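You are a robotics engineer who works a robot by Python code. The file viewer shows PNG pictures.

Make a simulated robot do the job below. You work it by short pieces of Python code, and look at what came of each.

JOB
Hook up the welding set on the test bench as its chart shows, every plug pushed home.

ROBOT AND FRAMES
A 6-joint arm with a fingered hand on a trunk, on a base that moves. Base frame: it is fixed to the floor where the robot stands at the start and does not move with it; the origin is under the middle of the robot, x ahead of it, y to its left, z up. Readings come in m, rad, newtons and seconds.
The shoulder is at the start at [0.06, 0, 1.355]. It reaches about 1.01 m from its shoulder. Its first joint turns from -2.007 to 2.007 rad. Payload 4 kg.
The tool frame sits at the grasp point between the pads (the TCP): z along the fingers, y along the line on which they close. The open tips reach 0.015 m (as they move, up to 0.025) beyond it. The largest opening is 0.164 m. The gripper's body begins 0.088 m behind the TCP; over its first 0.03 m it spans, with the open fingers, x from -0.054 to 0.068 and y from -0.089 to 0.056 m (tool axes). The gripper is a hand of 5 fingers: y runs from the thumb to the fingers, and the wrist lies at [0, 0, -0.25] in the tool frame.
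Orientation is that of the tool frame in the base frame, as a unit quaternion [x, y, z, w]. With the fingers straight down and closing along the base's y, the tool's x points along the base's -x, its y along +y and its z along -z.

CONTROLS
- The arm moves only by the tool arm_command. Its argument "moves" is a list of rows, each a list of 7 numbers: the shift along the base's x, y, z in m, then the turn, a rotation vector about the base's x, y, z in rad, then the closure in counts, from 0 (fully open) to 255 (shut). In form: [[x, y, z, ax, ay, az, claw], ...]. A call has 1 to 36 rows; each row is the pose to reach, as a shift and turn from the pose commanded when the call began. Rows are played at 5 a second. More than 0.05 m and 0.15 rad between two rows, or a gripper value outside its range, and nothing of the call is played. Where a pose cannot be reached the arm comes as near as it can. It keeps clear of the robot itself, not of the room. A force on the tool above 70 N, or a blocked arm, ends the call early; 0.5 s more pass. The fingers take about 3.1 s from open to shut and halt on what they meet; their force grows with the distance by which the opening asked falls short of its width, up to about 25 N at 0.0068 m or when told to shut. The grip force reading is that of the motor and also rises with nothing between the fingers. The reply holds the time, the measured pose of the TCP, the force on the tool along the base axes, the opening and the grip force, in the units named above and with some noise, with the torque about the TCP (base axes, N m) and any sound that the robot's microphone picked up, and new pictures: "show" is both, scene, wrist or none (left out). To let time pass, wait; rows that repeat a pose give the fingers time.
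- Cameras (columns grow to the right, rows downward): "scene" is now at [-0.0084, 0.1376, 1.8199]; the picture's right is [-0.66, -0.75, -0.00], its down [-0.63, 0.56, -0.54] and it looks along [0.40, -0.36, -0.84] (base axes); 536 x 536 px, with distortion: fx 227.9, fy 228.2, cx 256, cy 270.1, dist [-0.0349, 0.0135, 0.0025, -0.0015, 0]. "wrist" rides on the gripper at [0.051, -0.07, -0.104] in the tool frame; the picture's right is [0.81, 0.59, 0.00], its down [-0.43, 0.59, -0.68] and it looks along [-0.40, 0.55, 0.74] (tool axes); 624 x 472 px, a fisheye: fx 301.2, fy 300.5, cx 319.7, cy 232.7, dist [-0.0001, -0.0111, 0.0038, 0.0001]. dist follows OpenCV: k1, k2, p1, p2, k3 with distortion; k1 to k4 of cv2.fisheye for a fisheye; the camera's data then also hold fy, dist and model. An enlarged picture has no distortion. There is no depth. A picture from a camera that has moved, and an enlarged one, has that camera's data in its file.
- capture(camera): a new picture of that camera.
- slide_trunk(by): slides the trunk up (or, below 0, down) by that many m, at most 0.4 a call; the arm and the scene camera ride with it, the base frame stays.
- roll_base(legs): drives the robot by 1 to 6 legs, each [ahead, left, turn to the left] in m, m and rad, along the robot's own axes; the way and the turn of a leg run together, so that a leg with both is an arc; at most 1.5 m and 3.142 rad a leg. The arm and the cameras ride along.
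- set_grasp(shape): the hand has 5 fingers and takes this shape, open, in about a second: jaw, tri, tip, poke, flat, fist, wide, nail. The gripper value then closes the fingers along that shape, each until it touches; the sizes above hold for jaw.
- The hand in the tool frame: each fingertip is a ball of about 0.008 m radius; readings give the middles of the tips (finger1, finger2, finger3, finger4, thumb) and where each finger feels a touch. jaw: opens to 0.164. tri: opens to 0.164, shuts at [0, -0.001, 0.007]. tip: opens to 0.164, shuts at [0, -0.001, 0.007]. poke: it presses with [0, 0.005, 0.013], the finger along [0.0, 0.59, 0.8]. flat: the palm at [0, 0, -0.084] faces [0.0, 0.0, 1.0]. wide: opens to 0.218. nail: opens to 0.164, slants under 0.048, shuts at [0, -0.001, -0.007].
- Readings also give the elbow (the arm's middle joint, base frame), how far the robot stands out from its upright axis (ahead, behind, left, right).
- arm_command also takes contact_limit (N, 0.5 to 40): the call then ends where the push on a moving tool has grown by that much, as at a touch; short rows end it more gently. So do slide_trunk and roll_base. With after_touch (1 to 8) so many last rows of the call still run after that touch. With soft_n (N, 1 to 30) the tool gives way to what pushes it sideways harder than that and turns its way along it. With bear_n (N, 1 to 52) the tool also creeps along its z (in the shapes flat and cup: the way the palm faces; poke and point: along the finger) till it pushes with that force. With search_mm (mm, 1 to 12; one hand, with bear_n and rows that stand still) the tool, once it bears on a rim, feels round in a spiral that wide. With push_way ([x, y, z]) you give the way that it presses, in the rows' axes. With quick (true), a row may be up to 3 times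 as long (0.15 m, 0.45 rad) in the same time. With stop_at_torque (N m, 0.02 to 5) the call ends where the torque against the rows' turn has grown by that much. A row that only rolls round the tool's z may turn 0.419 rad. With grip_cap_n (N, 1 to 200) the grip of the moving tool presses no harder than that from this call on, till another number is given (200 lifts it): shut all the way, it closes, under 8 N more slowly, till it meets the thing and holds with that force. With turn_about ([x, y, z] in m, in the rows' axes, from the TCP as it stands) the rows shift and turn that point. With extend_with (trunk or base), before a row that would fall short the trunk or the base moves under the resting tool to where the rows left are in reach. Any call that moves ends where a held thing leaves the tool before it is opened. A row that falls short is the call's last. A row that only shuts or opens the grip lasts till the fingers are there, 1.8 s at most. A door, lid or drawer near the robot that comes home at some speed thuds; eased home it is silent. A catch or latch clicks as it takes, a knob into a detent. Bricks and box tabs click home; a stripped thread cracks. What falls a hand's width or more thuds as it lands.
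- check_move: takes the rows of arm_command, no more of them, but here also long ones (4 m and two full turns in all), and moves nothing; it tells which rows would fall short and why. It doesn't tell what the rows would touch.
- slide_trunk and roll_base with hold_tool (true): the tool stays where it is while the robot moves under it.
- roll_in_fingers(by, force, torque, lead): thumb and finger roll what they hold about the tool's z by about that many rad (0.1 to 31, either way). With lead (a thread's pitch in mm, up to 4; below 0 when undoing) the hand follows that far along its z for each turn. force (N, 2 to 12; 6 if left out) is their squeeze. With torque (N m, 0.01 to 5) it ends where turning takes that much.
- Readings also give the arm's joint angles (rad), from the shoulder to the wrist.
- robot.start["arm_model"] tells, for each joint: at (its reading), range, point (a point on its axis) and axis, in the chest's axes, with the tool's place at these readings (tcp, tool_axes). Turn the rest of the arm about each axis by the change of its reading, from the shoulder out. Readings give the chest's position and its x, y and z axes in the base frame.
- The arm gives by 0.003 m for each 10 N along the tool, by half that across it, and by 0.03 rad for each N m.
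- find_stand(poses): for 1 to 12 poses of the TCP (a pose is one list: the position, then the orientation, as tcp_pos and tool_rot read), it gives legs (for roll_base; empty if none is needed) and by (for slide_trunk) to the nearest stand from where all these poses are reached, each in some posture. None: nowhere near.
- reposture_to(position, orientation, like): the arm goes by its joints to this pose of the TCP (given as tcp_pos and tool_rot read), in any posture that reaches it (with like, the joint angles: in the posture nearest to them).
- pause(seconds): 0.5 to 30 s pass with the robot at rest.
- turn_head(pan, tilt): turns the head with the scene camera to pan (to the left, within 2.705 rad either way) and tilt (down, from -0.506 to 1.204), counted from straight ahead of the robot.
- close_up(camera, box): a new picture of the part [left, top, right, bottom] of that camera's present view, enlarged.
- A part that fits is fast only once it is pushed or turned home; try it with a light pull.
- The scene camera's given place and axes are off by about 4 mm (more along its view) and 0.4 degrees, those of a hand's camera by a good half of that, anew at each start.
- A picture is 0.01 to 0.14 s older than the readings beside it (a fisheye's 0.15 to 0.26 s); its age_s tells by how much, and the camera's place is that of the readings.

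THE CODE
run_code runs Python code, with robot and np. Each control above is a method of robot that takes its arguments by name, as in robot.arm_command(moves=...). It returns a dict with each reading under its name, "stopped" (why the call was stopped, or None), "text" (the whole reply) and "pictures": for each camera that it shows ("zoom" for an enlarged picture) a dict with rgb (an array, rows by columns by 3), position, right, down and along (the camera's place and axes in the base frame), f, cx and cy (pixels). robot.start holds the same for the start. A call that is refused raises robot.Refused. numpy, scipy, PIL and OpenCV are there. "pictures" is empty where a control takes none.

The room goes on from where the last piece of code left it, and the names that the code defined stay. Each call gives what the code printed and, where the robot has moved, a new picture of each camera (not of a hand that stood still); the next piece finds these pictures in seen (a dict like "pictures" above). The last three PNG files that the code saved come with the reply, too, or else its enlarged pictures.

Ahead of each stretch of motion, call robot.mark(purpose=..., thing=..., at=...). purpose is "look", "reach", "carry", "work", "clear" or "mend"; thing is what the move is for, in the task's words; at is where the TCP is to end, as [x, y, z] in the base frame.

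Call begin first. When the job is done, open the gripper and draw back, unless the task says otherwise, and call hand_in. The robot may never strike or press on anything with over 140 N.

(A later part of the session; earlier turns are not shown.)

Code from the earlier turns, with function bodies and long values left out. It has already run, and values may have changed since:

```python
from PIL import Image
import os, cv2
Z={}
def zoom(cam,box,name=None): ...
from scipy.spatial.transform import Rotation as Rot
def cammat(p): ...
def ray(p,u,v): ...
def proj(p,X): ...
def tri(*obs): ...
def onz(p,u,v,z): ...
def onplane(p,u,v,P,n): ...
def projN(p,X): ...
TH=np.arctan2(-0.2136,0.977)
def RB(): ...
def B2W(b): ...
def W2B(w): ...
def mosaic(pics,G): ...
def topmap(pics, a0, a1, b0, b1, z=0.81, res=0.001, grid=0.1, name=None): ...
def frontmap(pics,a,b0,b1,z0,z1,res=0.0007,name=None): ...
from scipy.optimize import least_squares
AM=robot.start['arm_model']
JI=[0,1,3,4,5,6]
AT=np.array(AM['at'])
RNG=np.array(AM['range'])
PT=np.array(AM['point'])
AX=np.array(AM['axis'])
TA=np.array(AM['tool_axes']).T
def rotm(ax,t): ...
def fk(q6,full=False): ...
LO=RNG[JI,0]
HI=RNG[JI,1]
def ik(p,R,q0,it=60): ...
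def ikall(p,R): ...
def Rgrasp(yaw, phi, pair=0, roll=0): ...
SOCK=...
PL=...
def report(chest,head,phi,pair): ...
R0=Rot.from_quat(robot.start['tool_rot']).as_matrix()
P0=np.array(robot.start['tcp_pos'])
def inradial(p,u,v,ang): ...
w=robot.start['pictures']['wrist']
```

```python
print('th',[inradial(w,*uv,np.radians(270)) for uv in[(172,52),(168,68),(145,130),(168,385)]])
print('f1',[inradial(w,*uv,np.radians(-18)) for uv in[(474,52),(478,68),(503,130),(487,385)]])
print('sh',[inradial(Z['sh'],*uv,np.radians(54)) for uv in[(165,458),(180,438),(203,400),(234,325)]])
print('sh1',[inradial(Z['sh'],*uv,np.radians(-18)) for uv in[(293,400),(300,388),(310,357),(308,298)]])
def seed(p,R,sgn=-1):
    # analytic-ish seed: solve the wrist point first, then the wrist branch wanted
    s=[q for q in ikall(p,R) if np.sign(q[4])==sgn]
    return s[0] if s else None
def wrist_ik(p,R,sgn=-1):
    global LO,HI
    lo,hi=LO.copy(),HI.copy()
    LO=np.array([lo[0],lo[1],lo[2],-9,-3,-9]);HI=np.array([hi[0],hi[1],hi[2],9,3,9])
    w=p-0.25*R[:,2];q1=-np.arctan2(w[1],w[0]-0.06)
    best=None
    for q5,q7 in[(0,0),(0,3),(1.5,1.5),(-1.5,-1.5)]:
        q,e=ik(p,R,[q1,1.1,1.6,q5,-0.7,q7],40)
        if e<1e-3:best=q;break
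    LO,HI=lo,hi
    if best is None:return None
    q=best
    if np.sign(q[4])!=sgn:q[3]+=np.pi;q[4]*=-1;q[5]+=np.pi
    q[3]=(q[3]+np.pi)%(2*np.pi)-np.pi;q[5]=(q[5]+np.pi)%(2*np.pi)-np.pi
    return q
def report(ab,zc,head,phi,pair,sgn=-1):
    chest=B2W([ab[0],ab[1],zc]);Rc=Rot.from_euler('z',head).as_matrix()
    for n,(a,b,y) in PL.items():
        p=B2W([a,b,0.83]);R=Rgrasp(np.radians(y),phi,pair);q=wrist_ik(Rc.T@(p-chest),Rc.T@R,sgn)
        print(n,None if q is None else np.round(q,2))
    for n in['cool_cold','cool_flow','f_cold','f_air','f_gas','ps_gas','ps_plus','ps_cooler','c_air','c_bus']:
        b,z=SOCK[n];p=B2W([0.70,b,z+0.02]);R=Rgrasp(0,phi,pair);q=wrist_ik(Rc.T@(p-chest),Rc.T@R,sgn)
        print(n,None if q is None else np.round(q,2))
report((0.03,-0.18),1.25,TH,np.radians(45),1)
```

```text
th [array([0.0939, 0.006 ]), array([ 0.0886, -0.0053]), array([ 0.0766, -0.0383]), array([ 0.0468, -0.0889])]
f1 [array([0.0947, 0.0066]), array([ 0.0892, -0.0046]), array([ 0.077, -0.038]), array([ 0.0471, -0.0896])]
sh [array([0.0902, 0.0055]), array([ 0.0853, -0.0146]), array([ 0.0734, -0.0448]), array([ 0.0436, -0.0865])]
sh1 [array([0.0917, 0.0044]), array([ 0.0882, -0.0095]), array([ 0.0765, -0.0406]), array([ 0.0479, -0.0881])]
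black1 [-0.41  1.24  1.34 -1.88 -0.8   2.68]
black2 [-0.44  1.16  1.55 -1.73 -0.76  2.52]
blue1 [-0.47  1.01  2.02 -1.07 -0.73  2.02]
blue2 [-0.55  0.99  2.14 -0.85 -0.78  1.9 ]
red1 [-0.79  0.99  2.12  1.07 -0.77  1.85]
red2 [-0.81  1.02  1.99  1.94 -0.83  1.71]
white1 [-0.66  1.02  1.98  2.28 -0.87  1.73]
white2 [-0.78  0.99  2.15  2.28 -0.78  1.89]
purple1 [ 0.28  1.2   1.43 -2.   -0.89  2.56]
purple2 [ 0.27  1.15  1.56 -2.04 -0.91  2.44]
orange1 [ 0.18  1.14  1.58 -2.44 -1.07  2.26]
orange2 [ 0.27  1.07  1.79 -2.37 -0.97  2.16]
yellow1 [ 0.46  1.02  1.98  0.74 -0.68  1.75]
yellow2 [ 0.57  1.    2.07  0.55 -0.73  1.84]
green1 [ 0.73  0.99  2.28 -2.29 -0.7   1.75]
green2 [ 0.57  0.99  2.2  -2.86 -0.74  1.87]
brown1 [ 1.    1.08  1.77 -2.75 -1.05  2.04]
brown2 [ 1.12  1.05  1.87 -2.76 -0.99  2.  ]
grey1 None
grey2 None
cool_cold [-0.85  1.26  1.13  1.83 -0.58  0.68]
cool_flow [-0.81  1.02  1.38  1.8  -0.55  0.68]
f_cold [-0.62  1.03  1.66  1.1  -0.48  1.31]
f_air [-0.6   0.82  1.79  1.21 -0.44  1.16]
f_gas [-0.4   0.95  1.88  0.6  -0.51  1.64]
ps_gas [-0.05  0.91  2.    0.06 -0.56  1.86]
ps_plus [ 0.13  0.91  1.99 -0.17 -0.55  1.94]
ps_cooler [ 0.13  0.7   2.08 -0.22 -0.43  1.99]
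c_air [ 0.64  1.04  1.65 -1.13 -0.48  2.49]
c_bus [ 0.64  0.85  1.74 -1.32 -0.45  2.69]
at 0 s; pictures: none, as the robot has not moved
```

```python
def pinch_tool(R_,pair=2):
    rp=(R_+0.008)/np.sin(np.radians(36));ang=np.radians(90+72*pair)
    return np.array([0.809*rp*np.cos(ang),0.809*rp*np.sin(ang),0.007])
def margins(ab,zc,head,phi,pair=2,verbose=False):
    chest=B2W([ab[0],ab[1],zc]);Rc=Rot.from_euler('z',head).as_matrix();out=[]
    T=[(n,B2W([a,b,0.812]),Rgrasp(np.radians(y),phi,pair)) for n,(a,b,y) in PL.items() if 'grey' not in n]
    T+=[(n,B2W([0.69,SOCK[n][0],SOCK[n][1]]),Rgrasp(0,phi,pair)) for n in['cool_cold','cool_flow','f_gas','ps_cooler','c_air','c_bus']]
    for n,p,R in T:
        p=p-R@pinch_tool(0.011,pair);q=wrist_ik(Rc.T@(p-chest),Rc.T@R)
        m=-1 if q is None else min(np.min(q-LO),np.min(HI-q),abs(q[4])-0.15,q[2]-0.5)
        out.append((round(m,2),n))
        if verbose:print(n,None if q is None else np.round(q,2))
    return sorted(out)[:3]
for a in(-0.03,0.03):
  for b in(-0.15,-0.25,-0.33):
    for z in(1.354,1.25,1.17):
        print(a,b,z,margins((a,b),z,0,np.radians(52)))
```

```text
-0.03 -0.15 1.354 [(np.float64(-0.04), 'green2'), (np.float64(0.07), 'orange1'), (np.float64(0.12), 'brown1')]
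-0.03 -0.15 1.25 [(np.float64(-0.05), 'green2'), (np.float64(0.07), 'orange1'), (np.float64(0.09), 'brown1')]
-0.03 -0.15 1.17 [(np.float64(-0.06), 'green2'), (np.float64(0.02), 'orange1'), (np.float64(0.03), 'brown1')]
-0.03 -0.25 1.354 [(-1, 'black1'), (-1, 'cool_cold'), (np.float64(0.17), 'orange1')]
-0.03 -0.25 1.25 [(np.float64(-0.03), 'cool_cold'), (np.float64(0.16), 'orange1'), (np.float64(0.19), 'green2')]
-0.03 -0.25 1.17 [(np.float64(0.12), 'orange1'), (np.float64(0.16), 'green2'), (np.float64(0.2), 'brown1')]
-0.03 -0.33 1.354 [(-1, 'black1'), (-1, 'cool_cold'), (-1, 'cool_flow')]
-0.03 -0.33 1.25 [(-1, 'cool_cold'), (-1, 'cool_flow'), (np.float64(-0.03), 'black1')]
-0.03 -0.33 1.17 [(-1, 'cool_cold'), (np.float64(-0.09), 'cool_flow'), (np.float64(0.11), 'white1')]
0.03 -0.15 1.354 [(np.float64(-0.11), 'green2'), (np.float64(0.07), 'brown2'), (np.float64(0.08), 'brown1')]
0.03 -0.15 1.25 [(np.float64(-0.12), 'green2'), (np.float64(0.07), 'brown2'), (np.float64(0.08), 'brown1')]
0.03 -0.15 1.17 [(np.float64(-0.13), 'green2'), (np.float64(0.06), 'brown2'), (np.float64(0.07), 'brown1')]
0.03 -0.25 1.354 [(np.float64(-0.07), 'cool_cold'), (np.float64(0.2), 'green2'), (np.float64(0.21), 'brown2')]
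0.03 -0.25 1.25 [(np.float64(0.17), 'green2'), (np.float64(0.19), 'brown2'), (np.float64(0.21), 'brown1')]
0.03 -0.25 1.17 [(np.float64(0.11), 'green1'), (np.float64(0.13), 'green2'), (np.float64(0.17), 'brown2')]
0.03 -0.33 1.354 [(-1, 'cool_cold'), (np.float64(-0.11), 'cool_flow'), (np.float64(0.03), 'black1')]
0.03 -0.33 1.25 [(-1, 'cool_cold'), (np.float64(0.18), 'green1'), (np.float64(0.22), 'white1')]
0.03 -0.33 1.17 [(-1, 'cool_cold'), (np.float64(0.02), 'green1'), (np.float64(0.15), 'green2')]
at 0 s; pictures: none, as the robot has not moved
```

```python
robot.mark(purpose='reach',thing='brown lead',at=[-0.056,-0.68,1.06])
r=robot.roll_base(legs=[[-0.04,-0.237,0]]);print(r['text'])
r=robot.slide_trunk(by=-0.11);print(r['text'])
LAST=r
```

```text
time: 2.4
tcp_pos: [-0.0524, -0.6775, 1.1721]
tool_rot: [0.0, 1.0, 0.001, 0.001]
wrist_force: [0.9, 0.4, 0.2]
wrist_torque: [0.03, -0.01, 0.02]
width: 0.164
finger_force: 0.1
shape: jaw
fingertips: [[0.0852, -0.0277, 0.0079], [0.053, 0.0732, 0.0071], [-0.0531, 0.0729, 0.0073], [-0.0856, -0.0278, 0.0076], [0.0002, -0.0892, 0.008]]
joint angles: [1.735, 0.284, 0.0, 2.075, 0.0, 0.784, 2.978]
elbow: [-0.0008, -0.3654, 1.6827]
trunk travel left (down, up): [-0.883, 0.107]
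robot x, y, heading: [-0.0401, -0.2346, 0.002]
stands out: [0.308, 0.326, 0.31, 0.542]
chest position: [-0.0408, -0.2354, 1.3536]
chest axes: [[1.0, 0.0016, 0.0006], [-0.0016, 1.0, 0.001], [-0.0006, -0.001, 1.0]]
head pan, tilt: [-0.724, 1.002]
time: 4.3
tcp_pos: [-0.0526, -0.6771, 1.0633]
tool_rot: [0.0, 1.0, 0.0, 0.001]
wrist_force: [0.2, 0.2, 0.3]
wrist_torque: [-0.03, -0.01, 0.03]
width: 0.164
finger_force: 0.2
shape: jaw
fingertips: [[0.0852, -0.0277, 0.0079], [0.053, 0.0732, 0.0071], [-0.0531, 0.0729, 0.0073], [-0.0856, -0.0278, 0.0076], [0.0002, -0.0892, 0.008]]
joint angles: [1.735, 0.283, 0.0, 2.075, 0.0, 0.784, 2.978]
elbow: [0.0006, -0.3652, 1.5762]
trunk travel left (down, up): [-0.773, 0.217]
robot x, y, heading: [-0.0401, -0.2346, 0.002]
stands out: [0.308, 0.326, 0.31, 0.542]
chest position: [-0.0398, -0.2342, 1.2454]
chest axes: [[1.0, 0.0016, 0.0006], [-0.0016, 1.0, 0.0007], [-0.0006, -0.0007, 1.0]]
head pan, tilt: [-0.724, 1.002]
at 4 s; pictures: scene, wrist
```

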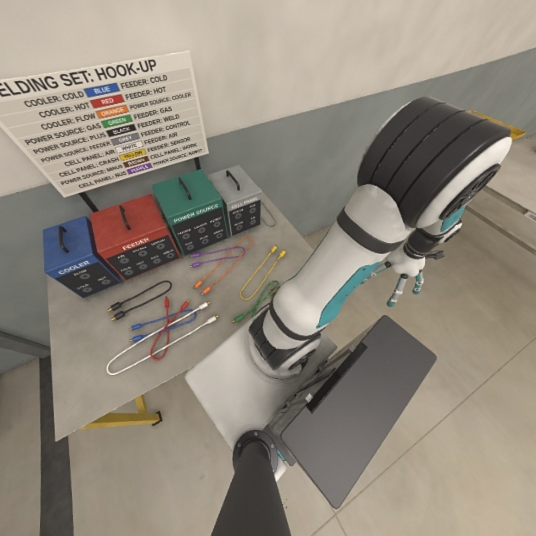

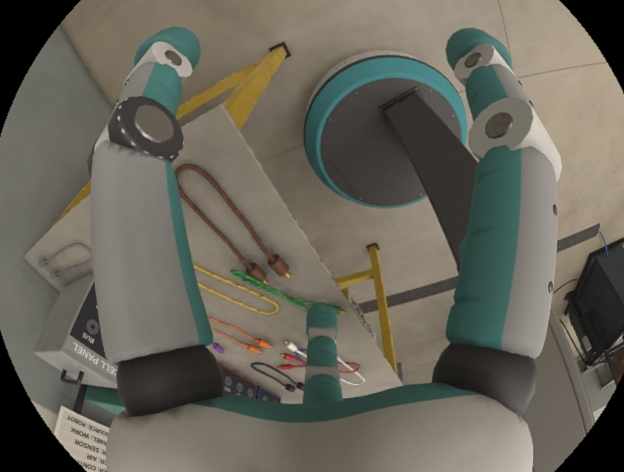

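```python
S1=[]
for x in range(30,300,70):
    for y in range(180,390,70):
        S1.append(zoom('scene',[x,y,x+90,y+90]))
print(np.std([p['position'] for p in S1],0),np.std([p['along'] for p in S1],0))
W1=[zoom('wrist',[225,225,330,330]),zoom('wrist',[160,150,300,290]),zoom('wrist',[10,210,120,320]),zoom('wrist',[200,290,310,400])]
print([p['position'] for p in W1],[p['along'] for p in W1])
frontmap(S1,0.717,-0.6,0.4,0.78,1.08,name='f1.png')
topmap(S1,0.2,0.8,-0.7,0.4,name='m1.png',res=0.0008,grid=0.05)
topmap(W1,0.2,0.5,-0.7,-0.15,z=0.8135,name='m2.png',res=0.0005,grid=0.05)
```

```text
[0. 0. 0.] [0. 0. 0.]
[array([-0.1043, -0.7455,  1.1674]), array([-0.1043, -0.7455,  1.1674]), array([-0.1043, -0.7455,  1.1674]), array([-0.1043, -0.7455,  1.1674])] [array([ 0.3978,  0.5493, -0.7349]), array([ 0.3978,  0.5493, -0.7349]), array([ 0.3978,  0.5493, -0.7349]), array([ 0.3978,  0.5493, -0.7349])]
at 4 s; pictures: f1.png, m1.png, m2.png
```

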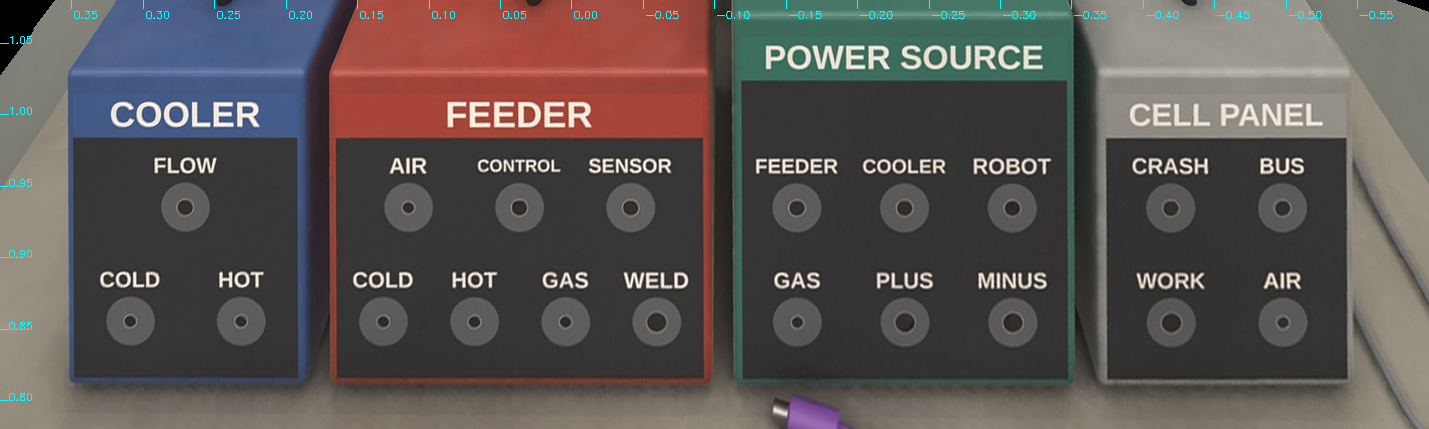

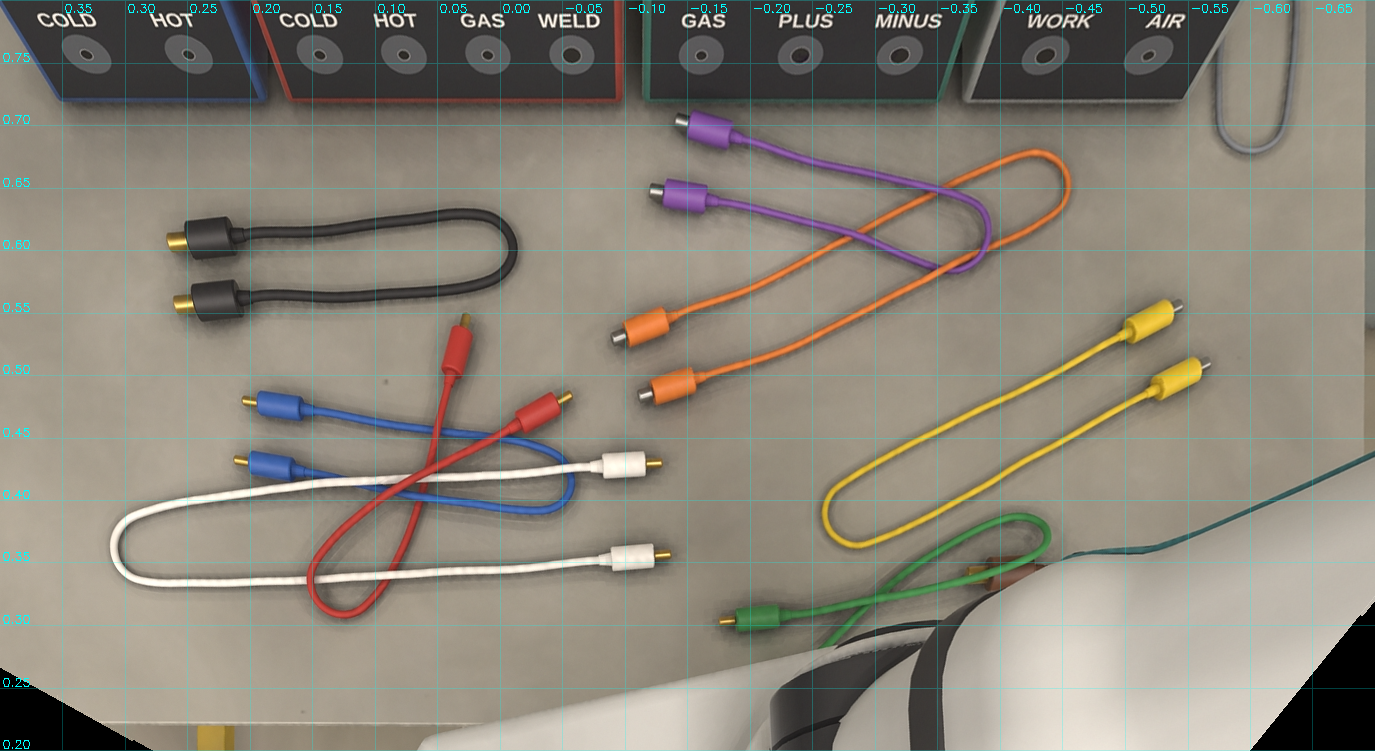

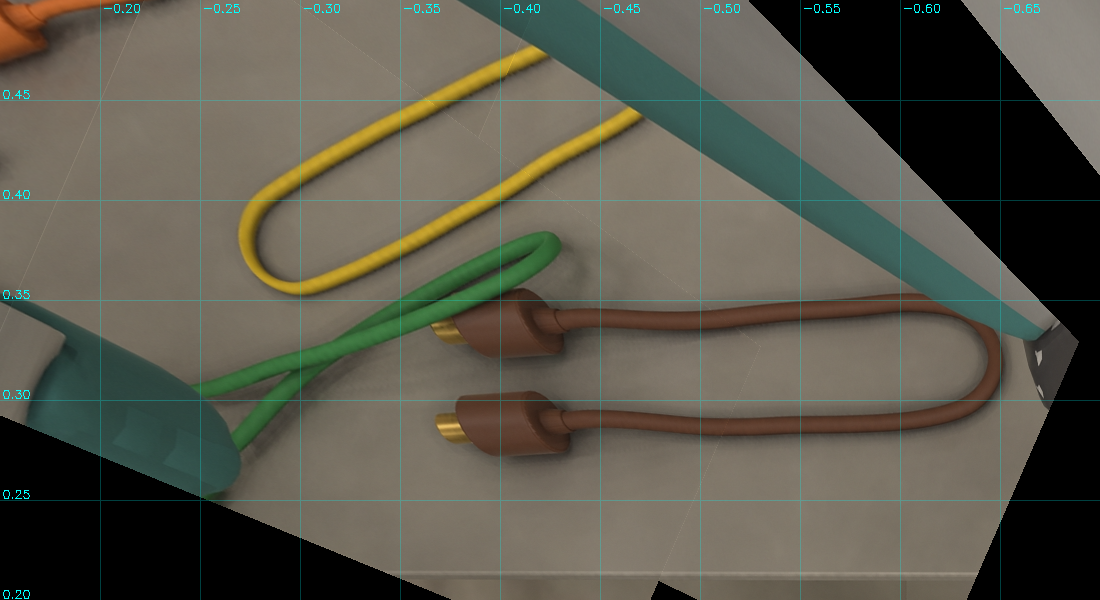

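```python
PHI=np.radians(52)
def pose(r=None):
    r=r or LAST
    return np.array(r['tcp_pos']),Rot.from_quat(r['tool_rot']).as_matrix()
def chestT(r=None):
    r=r or LAST
    return np.array(r['chest position']),np.array(r['chest axes']).T
def qfor(p,R):
    c,Rc=chestT();return wrist_ik(Rc.T@(p-c),Rc.T@R)
Rg=Rgrasp(np.radians(92),PHI,2)
pin=B2W([0.289,-0.416-0.06,0.8135+0.13])
pt=pin-Rg@pinch_tool(0.0145)
q=qfor(pt,Rg);print(q,pt)
q0=np.array(LAST['joint angles'])[JI];c,Rc=chestT()
for s in np.linspace(0,1,6):
    p,R=fk(q0+(q-q0)*s);print(W2B(c+Rc@p),W2B(R[:,2]))
robot.mark(purpose='reach',thing='brown lead, first plug',at=pt.tolist())
r=robot.reposture_to(position=pt.tolist(),orientation=Rot.from_matrix(Rg).as_quat().tolist(),like=[q[0],q[1],0,q[2],q[3],q[4],q[5]]);print(r['text']);LAST=r
CMD=[pt.copy(),Rg.copy(),0]
```

```text
[ 1.3111  0.7765  1.9006 -2.7881 -1.3374  0.8262] [ 0.1831 -0.5134  0.9722]
[ 0.0939 -0.6714  1.0647] [-0.0004 -0.0003 -1.    ]
[ 0.101  -0.7858  1.0551] [-0.1318 -0.4147 -0.9004]
[ 0.2238 -0.8373  1.0505] [ 0.1942 -0.6037 -0.7732]
[ 0.362  -0.757   1.0161] [ 0.5813 -0.2922 -0.7594]
[ 0.3909 -0.5898  0.9734] [ 0.5358  0.3396 -0.773 ]
[ 0.2885 -0.4625  0.9722] [-0.0265  0.7871 -0.6163]
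time: 10.8
tcp_pos: [0.1842, -0.5143, 0.9724]
tool_rot: [0.354, 0.826, 0.427, -0.097]
wrist_force: [1.1, 0.3, -0.7]
wrist_torque: [-0.02, 0.02, 0.01]
width: 0.164
finger_force: 0.0
shape: jaw
fingertips: [[0.0856, -0.0281, 0.0071], [0.053, 0.0732, 0.0071], [-0.0531, 0.0729, 0.0073], [-0.0858, -0.0281, 0.0072], [0.0002, -0.0892, 0.008]]
joint angles: [1.309, 0.771, 0.0, 1.904, -2.787, -1.337, 0.826]
elbow: [0.0916, -0.498, 1.4712]
trunk travel left (down, up): [-0.773, 0.217]
robot x, y, heading: [-0.0401, -0.2346, 0.002]
stands out: [0.322, 0.326, 0.31, 0.532]
chest position: [-0.0404, -0.2344, 1.2437]
chest axes: [[1.0, 0.0016, -0.0002], [-0.0016, 1.0, 0.0011], [0.0002, -0.0011, 1.0]]
head pan, tilt: [-0.724, 1.002]
at 11 s; pictures: scene, wrist
```

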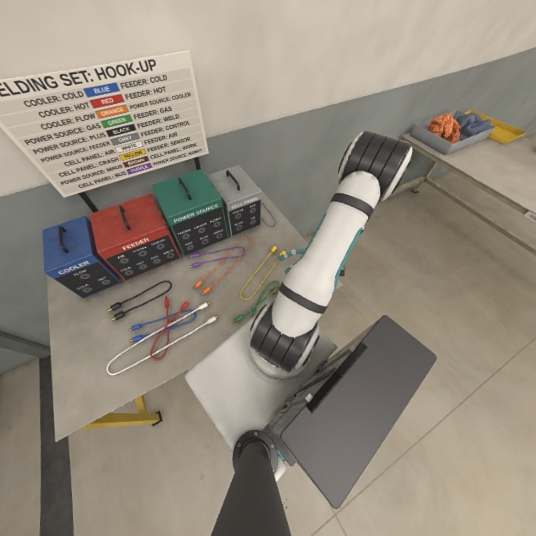

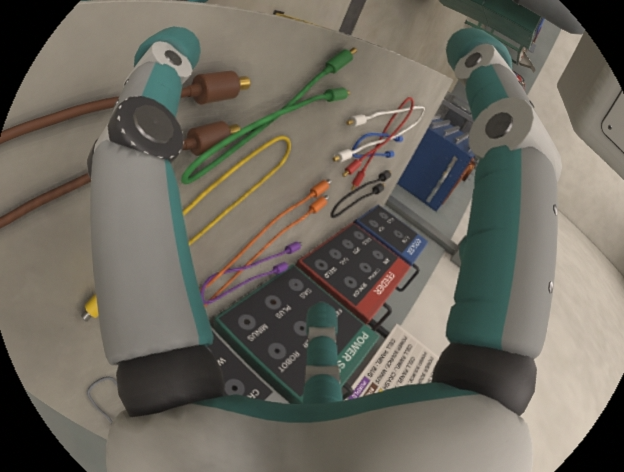

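```python
def campic(cam):
    return robot.capture(camera=cam)['pictures'][cam]
def look(cam,X,size,up=(0,0,1),n=700,base=None):
    p=base or campic(cam)
    X=np.array(X,float);d=np.linalg.norm(X-p['position']);uv=proj(p,X)
    h=max(0.62*size/d*p['f'],46 if cam=='scene' else 52);H,W=p['rgb'].shape[:2]
    box=[int(max(0,uv[0]-h)),int(max(0,uv[1]-h)),int(min(W,uv[0]+h)),int(min(H,uv[1]+h))]
    z=zoom(cam,box)
    al=(X-z['position'])/d;rt=np.cross(al,up);rt/=np.linalg.norm(rt);dn=np.cross(al,rt);f=n*d/size
    v={'position':np.array(z['position']),'right':rt,'down':dn,'along':al,'f':f,'cx':n/2,'cy':n/2}
    uu,vv=np.meshgrid(np.arange(n),np.arange(n))
    G=v['position']+al+((uu-n/2)/f)[...,None]*rt+((vv-n/2)/f)[...,None]*dn
    v['rgb']=mosaic([p,z],G);v['cam']=cam;v['raw']=p
    return v
def save(name,*ims):
    ims=[i['rgb'] if isinstance(i,dict) else i for i in ims];h=max(i.shape[0] for i in ims)
    Image.fromarray(np.hstack([np.pad(i,((0,h-i.shape[0]),(0,0),(0,0))) for i in ims])).save(name)
vb=look('wrist',B2W([0.289,-0.40,0.8135]),0.10)
save('a.png',vb,W1[0])
vs=look('wrist',B2W([0.717,-0.23,0.89]),0.3);save('b.png',vs)
```

```text
at 11 s; pictures: a.png, b.png
```

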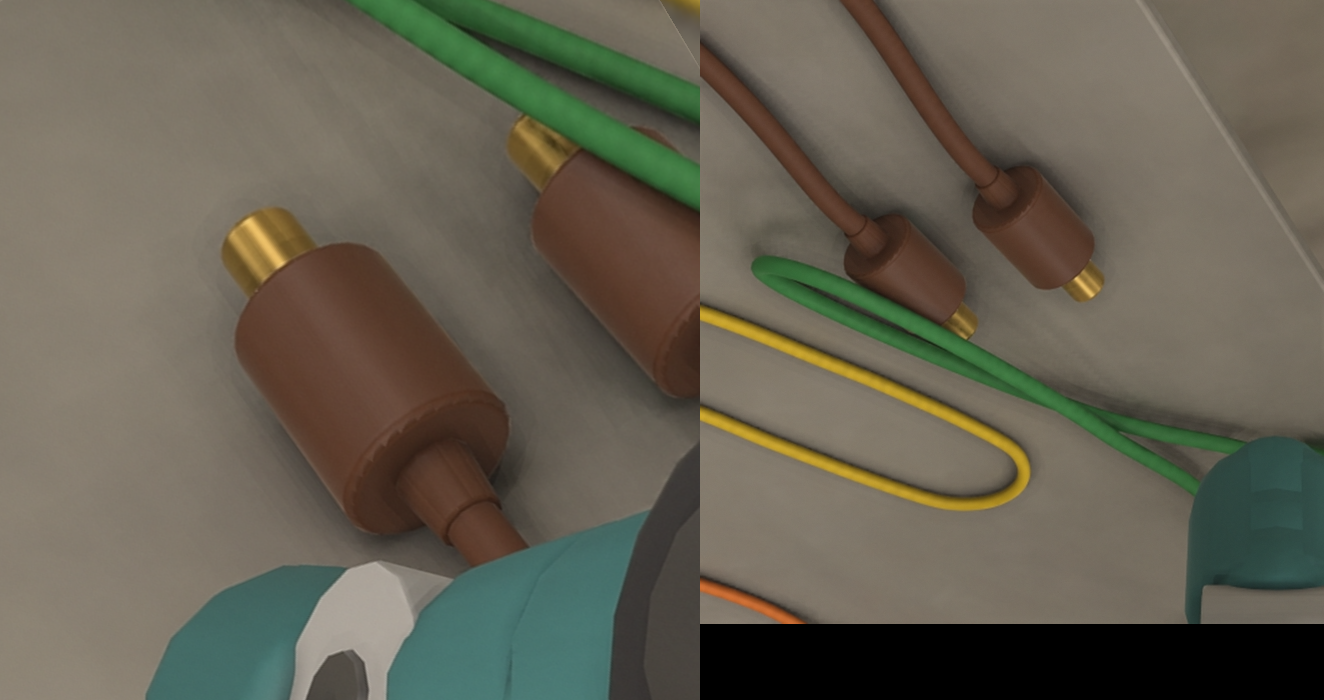

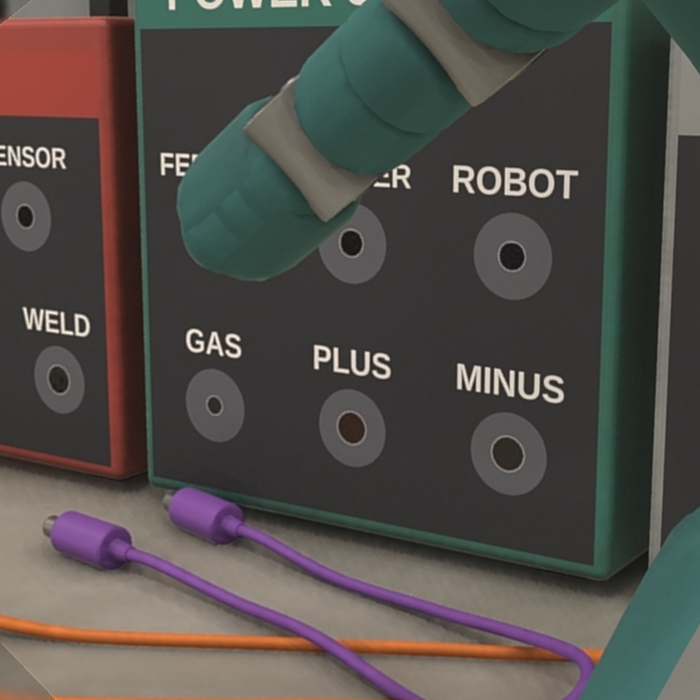

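```python
from scipy.ndimage import map_coordinates, gaussian_filter
def axis_of(yaw,pitch): return B2W([np.cos(yaw)*np.cos(pitch),np.sin(yaw)*np.cos(pitch),np.sin(pitch)])
def plug_outline(v,x,dims,spec=None):
    # x = rear-face centre (bench frame), yaw, pitch ; dims = R,L,Rp,Lp ; returns pixel points, outward normals, kind
    R_,L,Rp,Lp=dims;C=B2W(x[:3]);f=axis_of(x[3],x[4]);o=v['position']-C
    s0=o@f;pr=o-s0*f;D=np.linalg.norm(pr);e1=pr/D;e2=np.cross(f,e1);P=[];N=[];K=[]
    def add(s,r,t,n,k):P.append(C+s*f+r*(np.cos(t)*e1+np.sin(t)*e2));N.append(n);K.append(k)
    ch=0.0006
    for (sa,sb,r,k) in[(0,L,R_,0),(L,L+Lp,Rp,1)]:
        t0=np.arccos(r/D)
        for sg in(-1,1):
            for s in np.linspace(sa+0.002,sb-0.002,14 if k==0 else 7):add(s,r,sg*t0,np.cos(t0)*e1+sg*np.sin(t0)*e2,k)
        for s,sn in([(sa,-1),(sb,1)] if k==0 else[(sb,1)]):
            seen_face=(s0-s)*sn>0
            for t in np.linspace(-1.25,1.25,13):
                tt=t+np.pi if seen_face else t
                rad=np.cos(tt)*e1+np.sin(tt)*e2
                add(s-sn*ch*0.5,r-ch*0.5,tt,('c',-np.sin(tt)*e1+np.cos(tt)*e2,rad+sn*f),k+2)
    P=np.array(P);uv=np.stack(projN(v,P),-1);nn=[]
    for p,n,u in zip(P,N,uv):
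        if isinstance(n,tuple):tg=proj(v,p+1e-4*n[1])-u;out=proj(v,p+1e-4*n[2])-u
        else:tg=proj(v,p+1e-4*f)-u;out=proj(v,p+1e-4*n)-u
        m=np.array([-tg[1],tg[0]]);m/=np.linalg.norm(m)+1e-12;nn.append(m*np.sign(m@out))
    # hidden by the body itself / by strain relief
    vis=np.ones(len(P),bool)
    for i,p in enumerate(P):
        T=np.linspace(0.0008,0.06,60)[:,None];d=v['position']-p;d/=np.linalg.norm(d);Q=p+T*d-C;s=Q@f;rr=np.linalg.norm(Q-s[:,None]*f,axis=1)
        if np.any((s>0.001)&(s<L-0.001)&(rr<R_-0.0008)) or np.any((s<0)&(s>-0.03)&(rr<0.0065)) or (K[i]!=1 and K[i]!=3 and np.any((s>L)&(s<L+Lp)&(rr<Rp+0.0005))):vis[i]=False
    return uv,np.array(nn),np.array(K),vis,P
def feat(v):
    if 'feat' not in v:
        im=v['rgb'].astype(np.float32);lab=cv2.cvtColor(im/255,cv2.COLOR_RGB2Lab)
        lab[...,0]*=0.7;v['feat']=np.stack([gaussian_filter(lab[...,i],1.2) for i in range(3)],-1)
    return v['feat']
OCC=lambda v,P:np.zeros(len(P),bool)
def fit_plug(views,x0,dims,free_dims=False,prior=None,widths=(0.004,0.0025,0.0012,0.0008),occ=None,verbose=True):
    z=np.r_[x0,dims].astype(float);nfree=9 if free_dims else 5
    for wm in widths:
        tg=[]
        for v in views:
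            uv,nn,K,vis,P=plug_outline(v,z[:5],z[5:]);sc=v['f']/np.linalg.norm(B2W(z[:3])-v['position']);wp=max(wm*sc,3)
            if occ:vis&=~occ(v,P)
            T=np.arange(-wp,wp+.01,0.5);F=feat(v)
            pts=uv[:,None]+T[None,:,None]*nn[:,None];dl=max(1.5,0.0003*sc)
            def smp(q):return np.stack([map_coordinates(F[...,c],[q[...,1],q[...,0]],order=1,mode='nearest') for c in range(3)],-1)
            g=np.linalg.norm(smp(pts+dl*nn[:,None])-smp(pts-dl*nn[:,None]),axis=-1)
            j=np.argmax(g*np.exp(-0.5*(T/(1.0*wp))**2),1);gm=g[np.arange(len(j)),j]
            ok=vis&(gm>3)&(j>0)&(j<len(T)-1)&(uv.min(1)>3)&(uv.max(1)<v['rgb'].shape[0]-3)
            tg.append((pts[np.arange(len(j)),j],nn,ok,sc,np.minimum(gm/10,1)))
        def res(y):
            zz=z.copy();zz[:nfree]=y;out=[]
            for v,(t,nn,ok,sc,wt) in zip(views,tg):
                uv=np.stack(projN(v,plug_pts(v,zz[:5],zz[5:])),-1);e=((uv-t)*nn).sum(1)[ok]/sc/(wm*0.25)
                out.append(np.sign(e)*np.sqrt(np.log1p(e*e))*wt[ok]*v.get('w',1))
            if prior:out.append(prior(zz))
            return np.concatenate(out)
        s=least_squares(res,z[:nfree],x_scale=np.r_[[1e-3]*3,.03,.03,[1e-3]*4][:nfree],diff_step=None,max_nfev=25);z[:nfree]=s.x
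    ims=[]
    for v,(t,nn,ok,sc,wt) in zip(views,tg):
        uv,_,K,vis,P=plug_outline(v,z[:5],z[5:]);im=v['rgb'].copy()
        for u,o,vi in zip(uv,ok,vis):
            if vi:cv2.circle(im,(int(round(u[0])),int(round(u[1]))),2,(0,255,0) if o else(255,0,255),-1)
        e=((uv-t)*nn).sum(1)[ok]/sc;ims.append(im)
        if verbose:print('n',ok.sum(),'med err mm %.2f'%(1000*np.median(np.abs(e))))
    return z[:5],z[5:],ims
def plug_pts(v,x,dims):
    R_,L,Rp,Lp=dims;C=B2W(x[:3]);f=axis_of(x[3],x[4]);o=v['position']-C
    s0=o@f;pr=o-s0*f;D=np.linalg.norm(pr);e1=pr/D;e2=np.cross(f,e1);A=[];ch=0.0006
    for (sa,sb,r,k) in[(0,L,R_,0),(L,L+Lp,Rp,1)]:
        t0=np.arccos(r/D)
        for sg in(-1,1):A+=[(s,r,sg*t0) for s in np.linspace(sa+0.002,sb-0.002,14 if k==0 else 7)]
        for s,sn in([(sa,-1),(sb,1)] if k==0 else[(sb,1)]):
            A+=[(s-sn*ch*.5,r-ch*.5,t+np.pi if (s0-s)*sn>0 else t) for t in np.linspace(-1.25,1.25,13)]
    A=np.array(A);return C+A[:,:1]*f+A[:,1:2]*(np.cos(A[:,2:])*e1+np.sin(A[:,2:])*e2)
X,e=tri((vb,427,463),(W1[0],306,201));print(W2B(X),e)
X2,e=tri((vb,262,245),(W1[0],388,286));print(W2B(X2),e)
x,dm,ims=fit_plug([vb,W1[0]],np.r_[W2B(X),np.radians(92),0],[0.0145,0.034,0.0065,0.016],True)
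print(x,np.degrees(x[3:]),dm);save('a.png',*ims)
```

```text
[ 0.2881 -0.4248  0.8164] [0.0003, 0.0003]
[ 0.2869 -0.3727  0.8117] [0.0005, 0.0005]
n 70 med err mm 0.06
n 70 med err mm 0.02
[ 0.29   -0.4228  0.8119  1.6343 -0.0009] [93.6371 -0.053 ] [0.013  0.0339 0.0064 0.0171]
at 11 s; pictures: a.png
```

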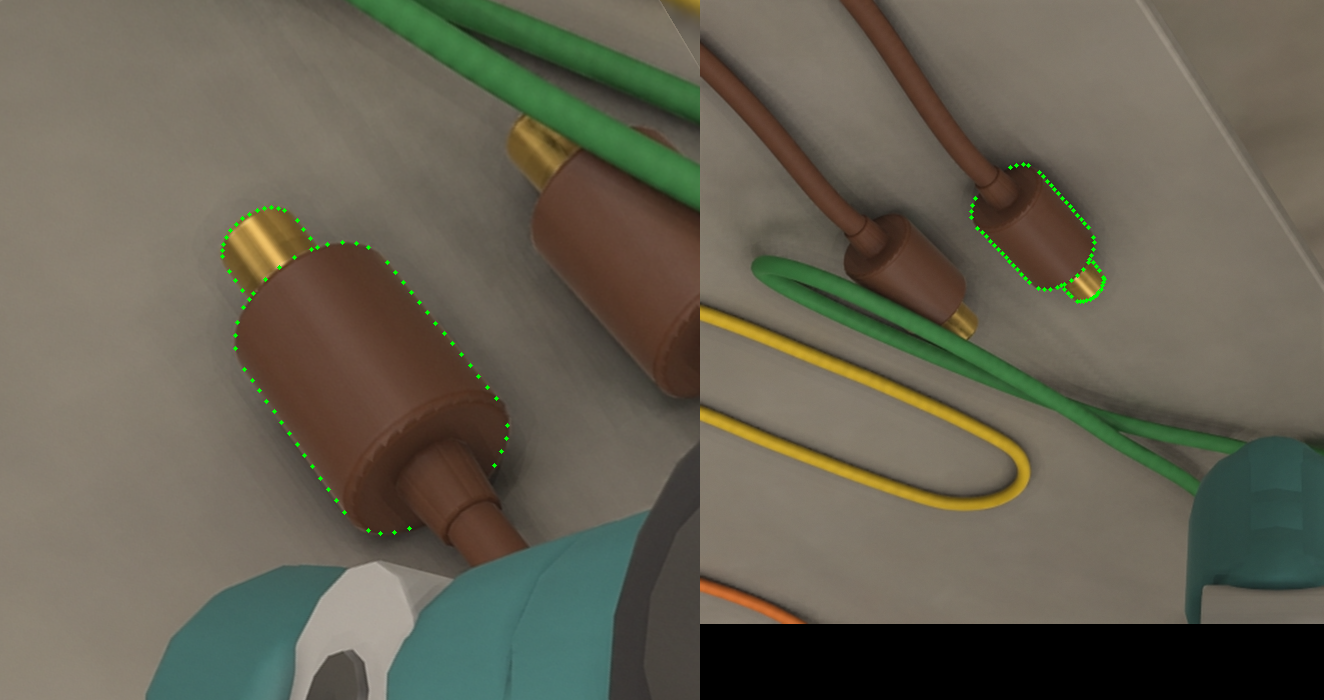

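```python
from scipy.spatial.transform import Slerp
from scipy.interpolate import PchipInterpolator
DIM={'brown':[0.013,0.034,0.0064,0.017]};DIM['black']=DIM['brown']
def rows_for(wps,v=0.2,w=0.65,nmin=2,pt=np.zeros(3)):
    # smooth path from CMD through waypoints (TCP p, R, claw); pt = tool point whose path is kept smooth
    W=[tuple(CMD)]+list(wps);Rs=Rot.from_matrix([a[1] for a in W]);Pp=np.array([a[0]+a[1]@pt for a in W]);cl=np.array([a[2] for a in W],float)
    dt=[max(np.linalg.norm(Pp[i+1]-Pp[i])/v,(Rs[i+1]*Rs[i].inv()).magnitude()/w,abs(cl[i+1]-cl[i])/255*3.1,1e-3) for i in range(len(W)-1)]
    T=np.r_[0,np.cumsum(dt)];fp=PchipInterpolator(T,Pp);sl=Slerp(T,Rs)
    n=max(nmin,int(np.ceil(T[-1]*5))+1)
    while True:
        sp=np.minimum(np.minimum(np.arange(n)+0.7,n-np.arange(n)-0.3)/2.2,1);tt=np.clip(np.cumsum(sp)/sp.sum()*T[-1],0,T[-1])
        Rr=sl(tt);P=fp(tt)-Rr.apply(pt);rv=(Rr*Rs[0].inv()).as_rotvec()
        rows=np.c_[P-CMD[0],rv,np.round(np.interp(tt,T,cl))]
        Ra=Rot.from_rotvec(np.r_[np.zeros((1,3)),rv])
        if np.linalg.norm(np.diff(np.r_[np.zeros((1,3)),rows[:,:3]],axis=0),axis=1).max()<0.049 and (Ra[1:]*Ra[:-1].inv()).magnitude().max()<0.147 and np.linalg.norm(np.diff(np.r_[np.zeros((1,3)),rv],axis=0),axis=1).max()<0.149:break
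        n+=1
    return rows
def joints_along(rows):
    c,Rc=chestT();q=np.array(LAST['joint angles'])[JI];Q=[];E=[]
    for r_ in rows:
        q,e=ik(Rc.T@(CMD[0]+r_[:3]-c),Rc.T@Rot.from_rotvec(r_[3:6]).as_matrix()@CMD[1],q);Q.append(q);E.append(e)
    return np.array(Q),np.array(E)
def brief(r):
    p,R=pose(r);t=r['text'].split('\n')
    keep=[l for l in t if not l.startswith(('elbow','trunk','robot x','stands','chest','head','tool_rot','shape','tcp_pos','fingertips'))]
    print(' | '.join(keep),'| tcpB',W2B(p),'err',p-CMD[0])
def play(rows,quiet=False,**kw):
    global LAST
    rows=np.array(rows,float);p0,R0_=CMD[0].copy(),CMD[1].copy()
    for i in range(0,len(rows),36):
        part=rows[i:i+36];A=[(p0+a[:3],Rot.from_rotvec(a[3:6]).as_matrix()@R0_,a[6]) for a in part]
        mv=[np.r_[a[0]-CMD[0],Rot.from_matrix(a[1]@CMD[1].T).as_rotvec(),a[2]].tolist() for a in A]
        r=robot.arm_command(moves=mv,**kw);LAST=r
        if r['stopped'] or any(k in kw for k in('bear_n','soft_n')):
            p,R=pose(r);CMD[:]=[p,A[-1][1] if Rot.from_matrix(R@A[-1][1].T).magnitude()<0.03 else R,A[-1][2]]
            if r['stopped']:print('STOPPED',r['stopped']);break
        else:CMD[:]=list(A[-1])
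    if not quiet:brief(r)
    return r
def go(wps,v=0.2,w=0.65,nmin=2,pt=np.zeros(3),dry=False,**kw):
    rows=rows_for(wps,v,w,nmin,pt);Q,E=joints_along(rows)
    mg=np.minimum(Q-LO,HI-Q).min(0)
    if dry or E.max()>1e-3:
        print('rows',len(rows),'maxerr',E.max(),'margins',mg,'min|q6|',np.abs(Q[:,4]).min(),'end',Q[-1])
        if not dry:raise RuntimeError('unreachable')
        return rows
    return play(rows,**kw)
def claw_r(r_): return int(round(255*(1-(2*r_-0.016)/0.164)))
def at_pinch(Pb,R,R_,pair=2): return B2W(Pb)-R@pinch_tool(R_,pair)
XB=x.copy();Rg=Rgrasp(XB[3],PHI,2);fB=W2B(axis_of(XB[3],0))
Pg=XB[:3]+0.006*fB
tgt=at_pinch(Pg+[0,0,0.04]-0.012*fB,Rg,0.013)
robot.mark(purpose='reach',thing='brown lead, first plug',at=at_pinch(Pg,Rg,0.013).tolist())
r=go([(tgt,Rg,claw_r(0.0425))]);print(r['fingertips'])
```

```text
time: 13.3 | wrist_force: [0.3, -0.6, -0.4] | wrist_torque: [0.0, 0.0, -0.02] | width: 0.0719 | finger_force: 0.0 | joint angles: [1.246, 0.963, 0.0, 1.92, -2.735, -1.141, 0.763] | joints allow a turn about the tool's z of: [2.094, -3.665] | tcpB [ 0.291  -0.4162  0.8793] err [0.0014 0.0001 0.0003]
[[0.0406, -0.0131, 0.0057], [0.0255, 0.0345, 0.0065], [-0.0245, 0.0338, 0.0067], [-0.0398, -0.013, 0.0061], [0.0001, -0.0448, 0.0052]]
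at 13 s; pictures: scene, wrist
```

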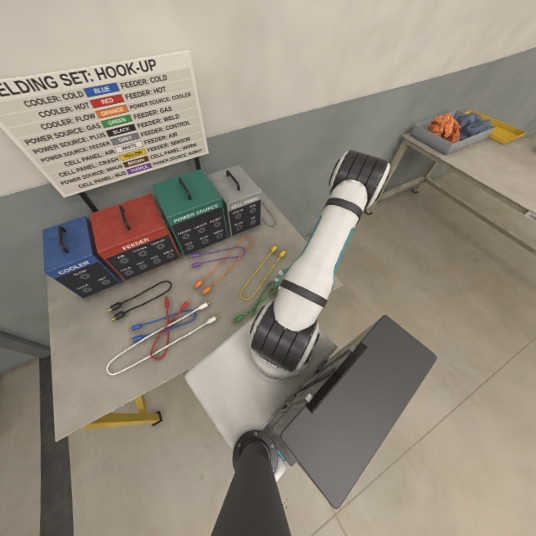

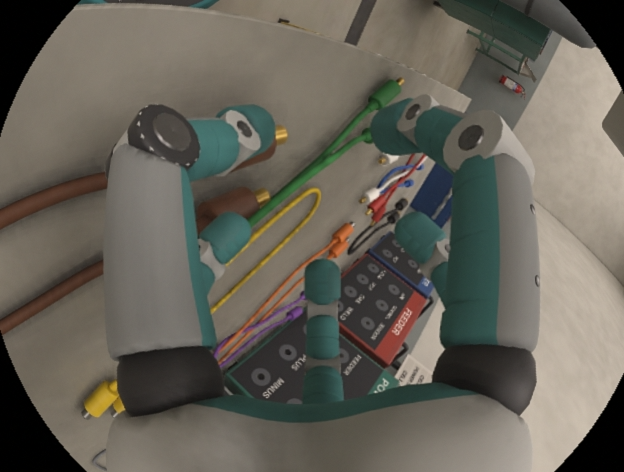

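```python
def inradial2(p,u,v,ang,off):
    P,R=pose();n=R@np.array([-np.sin(ang),np.cos(ang),0]);X=R.T@(onplane(p,u,v,P+off*n,n)-P);return np.array([X[0]*np.cos(ang)+X[1]*np.sin(ang),X[2]])
w2=campic('wrist');P,R=pose();print('cam in tool',R.T@(w2['position']-P),cammat(w2)@R)
for off in(0.007,0.009):
    print('th',[inradial2(w2,*uv,np.radians(270),off) for uv in[(243,127),(168,129)]])
    print('f1',[inradial2(w2,*uv,np.radians(-18),-off) for uv in[(411,114),(472,138)]])
def overlay_tips(v,r=None):
    P,R=pose(r);im=v['rgb'].copy()
    for t in (r or LAST)['fingertips']:
        X=P+R@np.array(t);u=proj(v,X);cv2.circle(im,(int(u[0]),int(u[1])),int(0.008*v['f']/np.linalg.norm(X-v['position'])),(255,255,0),1)
    return im
v=look('wrist',P+R@np.array([0,-0.01,0]),0.17,n=900);save('a.png',overlay_tips(v))
```

```text
cam in tool [ 0.0525 -0.0711 -0.1035] [[ 0.8083  0.5888 -0.0008]
 [-0.4343  0.5952 -0.6761]
 [-0.3976  0.5468  0.7368]]
th [array([ 0.0547, -0.0042]), array([ 0.073 , -0.0375])]
f1 [array([ 0.0631, -0.0083]), array([ 0.0722, -0.0422])]
th [array([ 0.0555, -0.0086]), array([ 0.0729, -0.0404])]
f1 [array([ 0.0635, -0.0126]), array([ 0.0722, -0.045 ])]
at 13 s; pictures: a.png
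```

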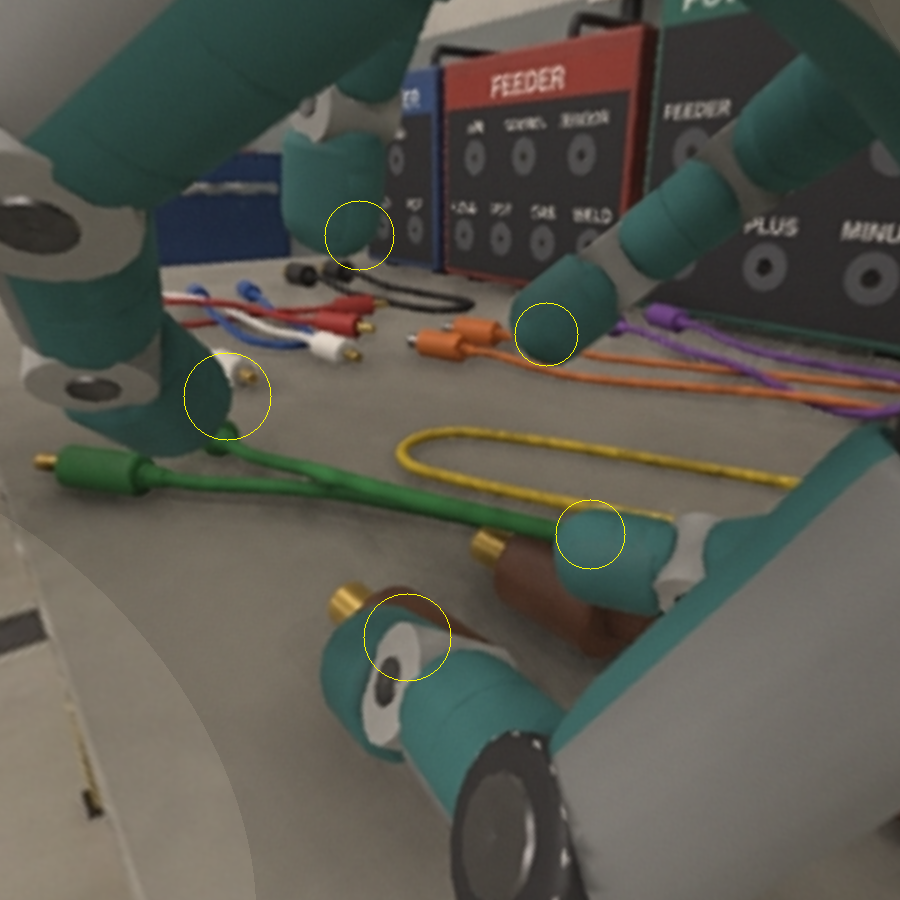

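```python
for i in range(3):
    r=robot.capture(camera='wrist');print(r.keys(),r['text'],r['pictures']['wrist']['position'],r['pictures']['wrist']['age_s'],r['pictures']['wrist']['along'])
r=robot.check_move(moves=[[0,0,0,0,0,0,148]]);print(r['text'])
v=look('wrist',P+R@np.array([0,-0.01,0]),0.17,n=900);save('a.png',overlay_tips(v))
```

```text
dict_keys(['stopped', 'text', 'taken', 'pictures']) taken [ 0.0975 -0.5529  0.9222] 0.217 [ 0.7417  0.6046 -0.2905]
dict_keys(['stopped', 'text', 'taken', 'pictures']) taken [ 0.0975 -0.5529  0.9222] 0.217 [ 0.7417  0.6046 -0.2905]
dict_keys(['stopped', 'text', 'taken', 'pictures']) taken [ 0.0975 -0.5529  0.9222] 0.217 [ 0.7417  0.6046 -0.2905]
every row is in reach
fingertips at the last pose, as now bent (base frame): [[0.156, -0.45, 0.886], [0.198, -0.438, 0.909], [0.236, -0.462, 0.885], [0.216, -0.489, 0.849], [0.166, -0.482, 0.847]]
at 13 s; pictures: scene, wrist, a.png
```

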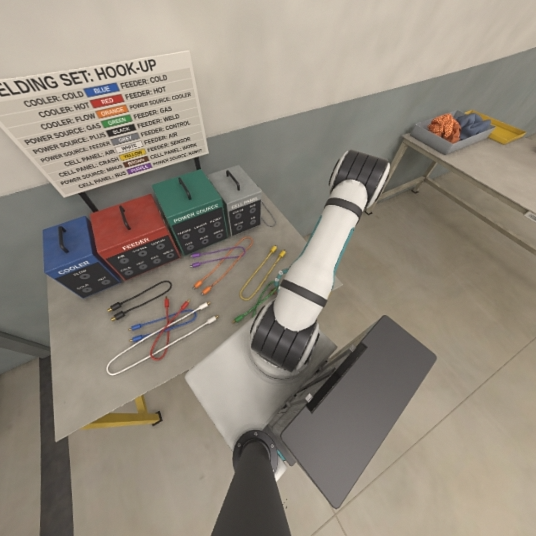

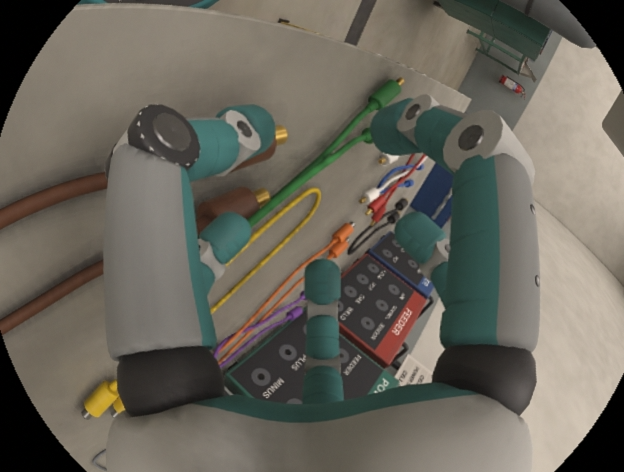

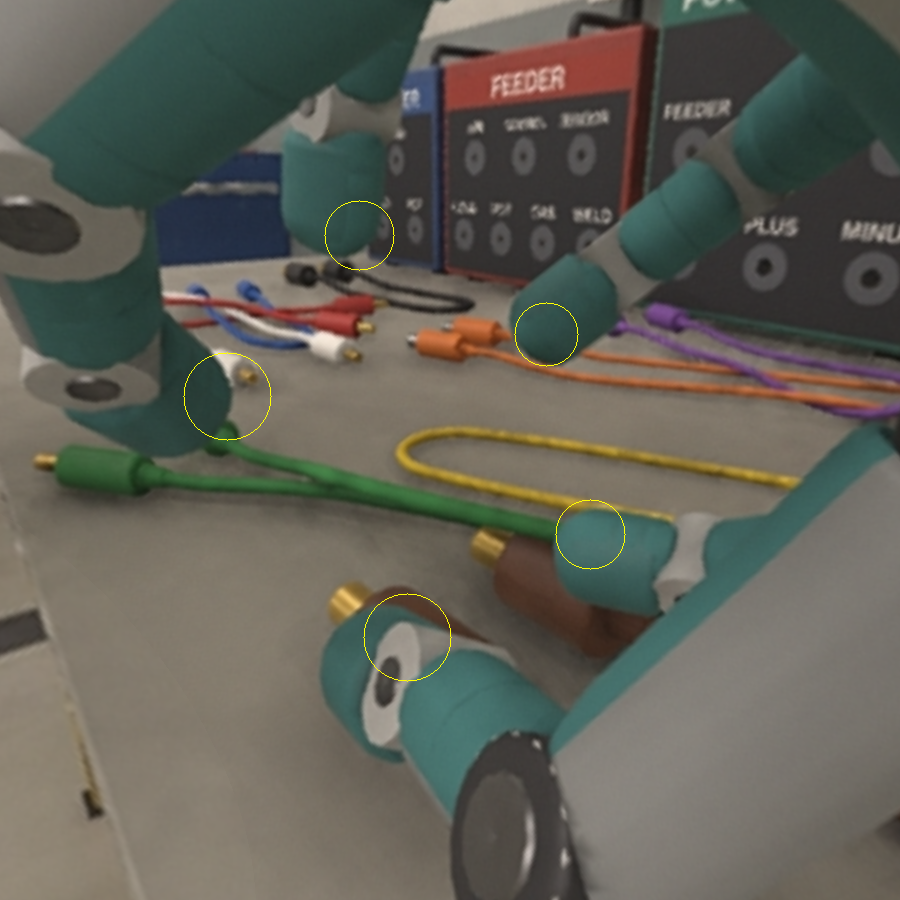

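```python
r=robot.pause(seconds=0.5);LAST=r;brief(r);print(r['fingertips'])
P,R=pose();w2=campic('wrist');print('cam in tool',R.T@(w2['position']-P))
v=look('wrist',P+R@np.array([0,-0.01,0]),0.17,n=900);save('a.png',overlay_tips(v))
```

```text
time: 13.8 | wrist_force: [-0.2, 0.7, -0.1] | mean force: [0.31, -0.27, 0.21] | wrist_torque: [-0.01, -0.01, -0.03] | width: 0.0683 | finger_force: 0.1 | joint angles: [1.248, 0.962, 0.0, 1.92, -2.735, -1.141, 0.763] | tcpB [ 0.2909 -0.4163  0.8794] err [0.0013 0.     0.0004]
[[0.0391, -0.012, 0.0071], [0.0254, 0.0337, 0.0072], [-0.025, 0.0343, 0.0073], [-0.04, -0.0125, 0.0067], [0.0001, -0.0423, 0.0064]]
cam in tool [ 0.0525 -0.0713 -0.1033]
at 14 s; pictures: scene, wrist, a.png
```

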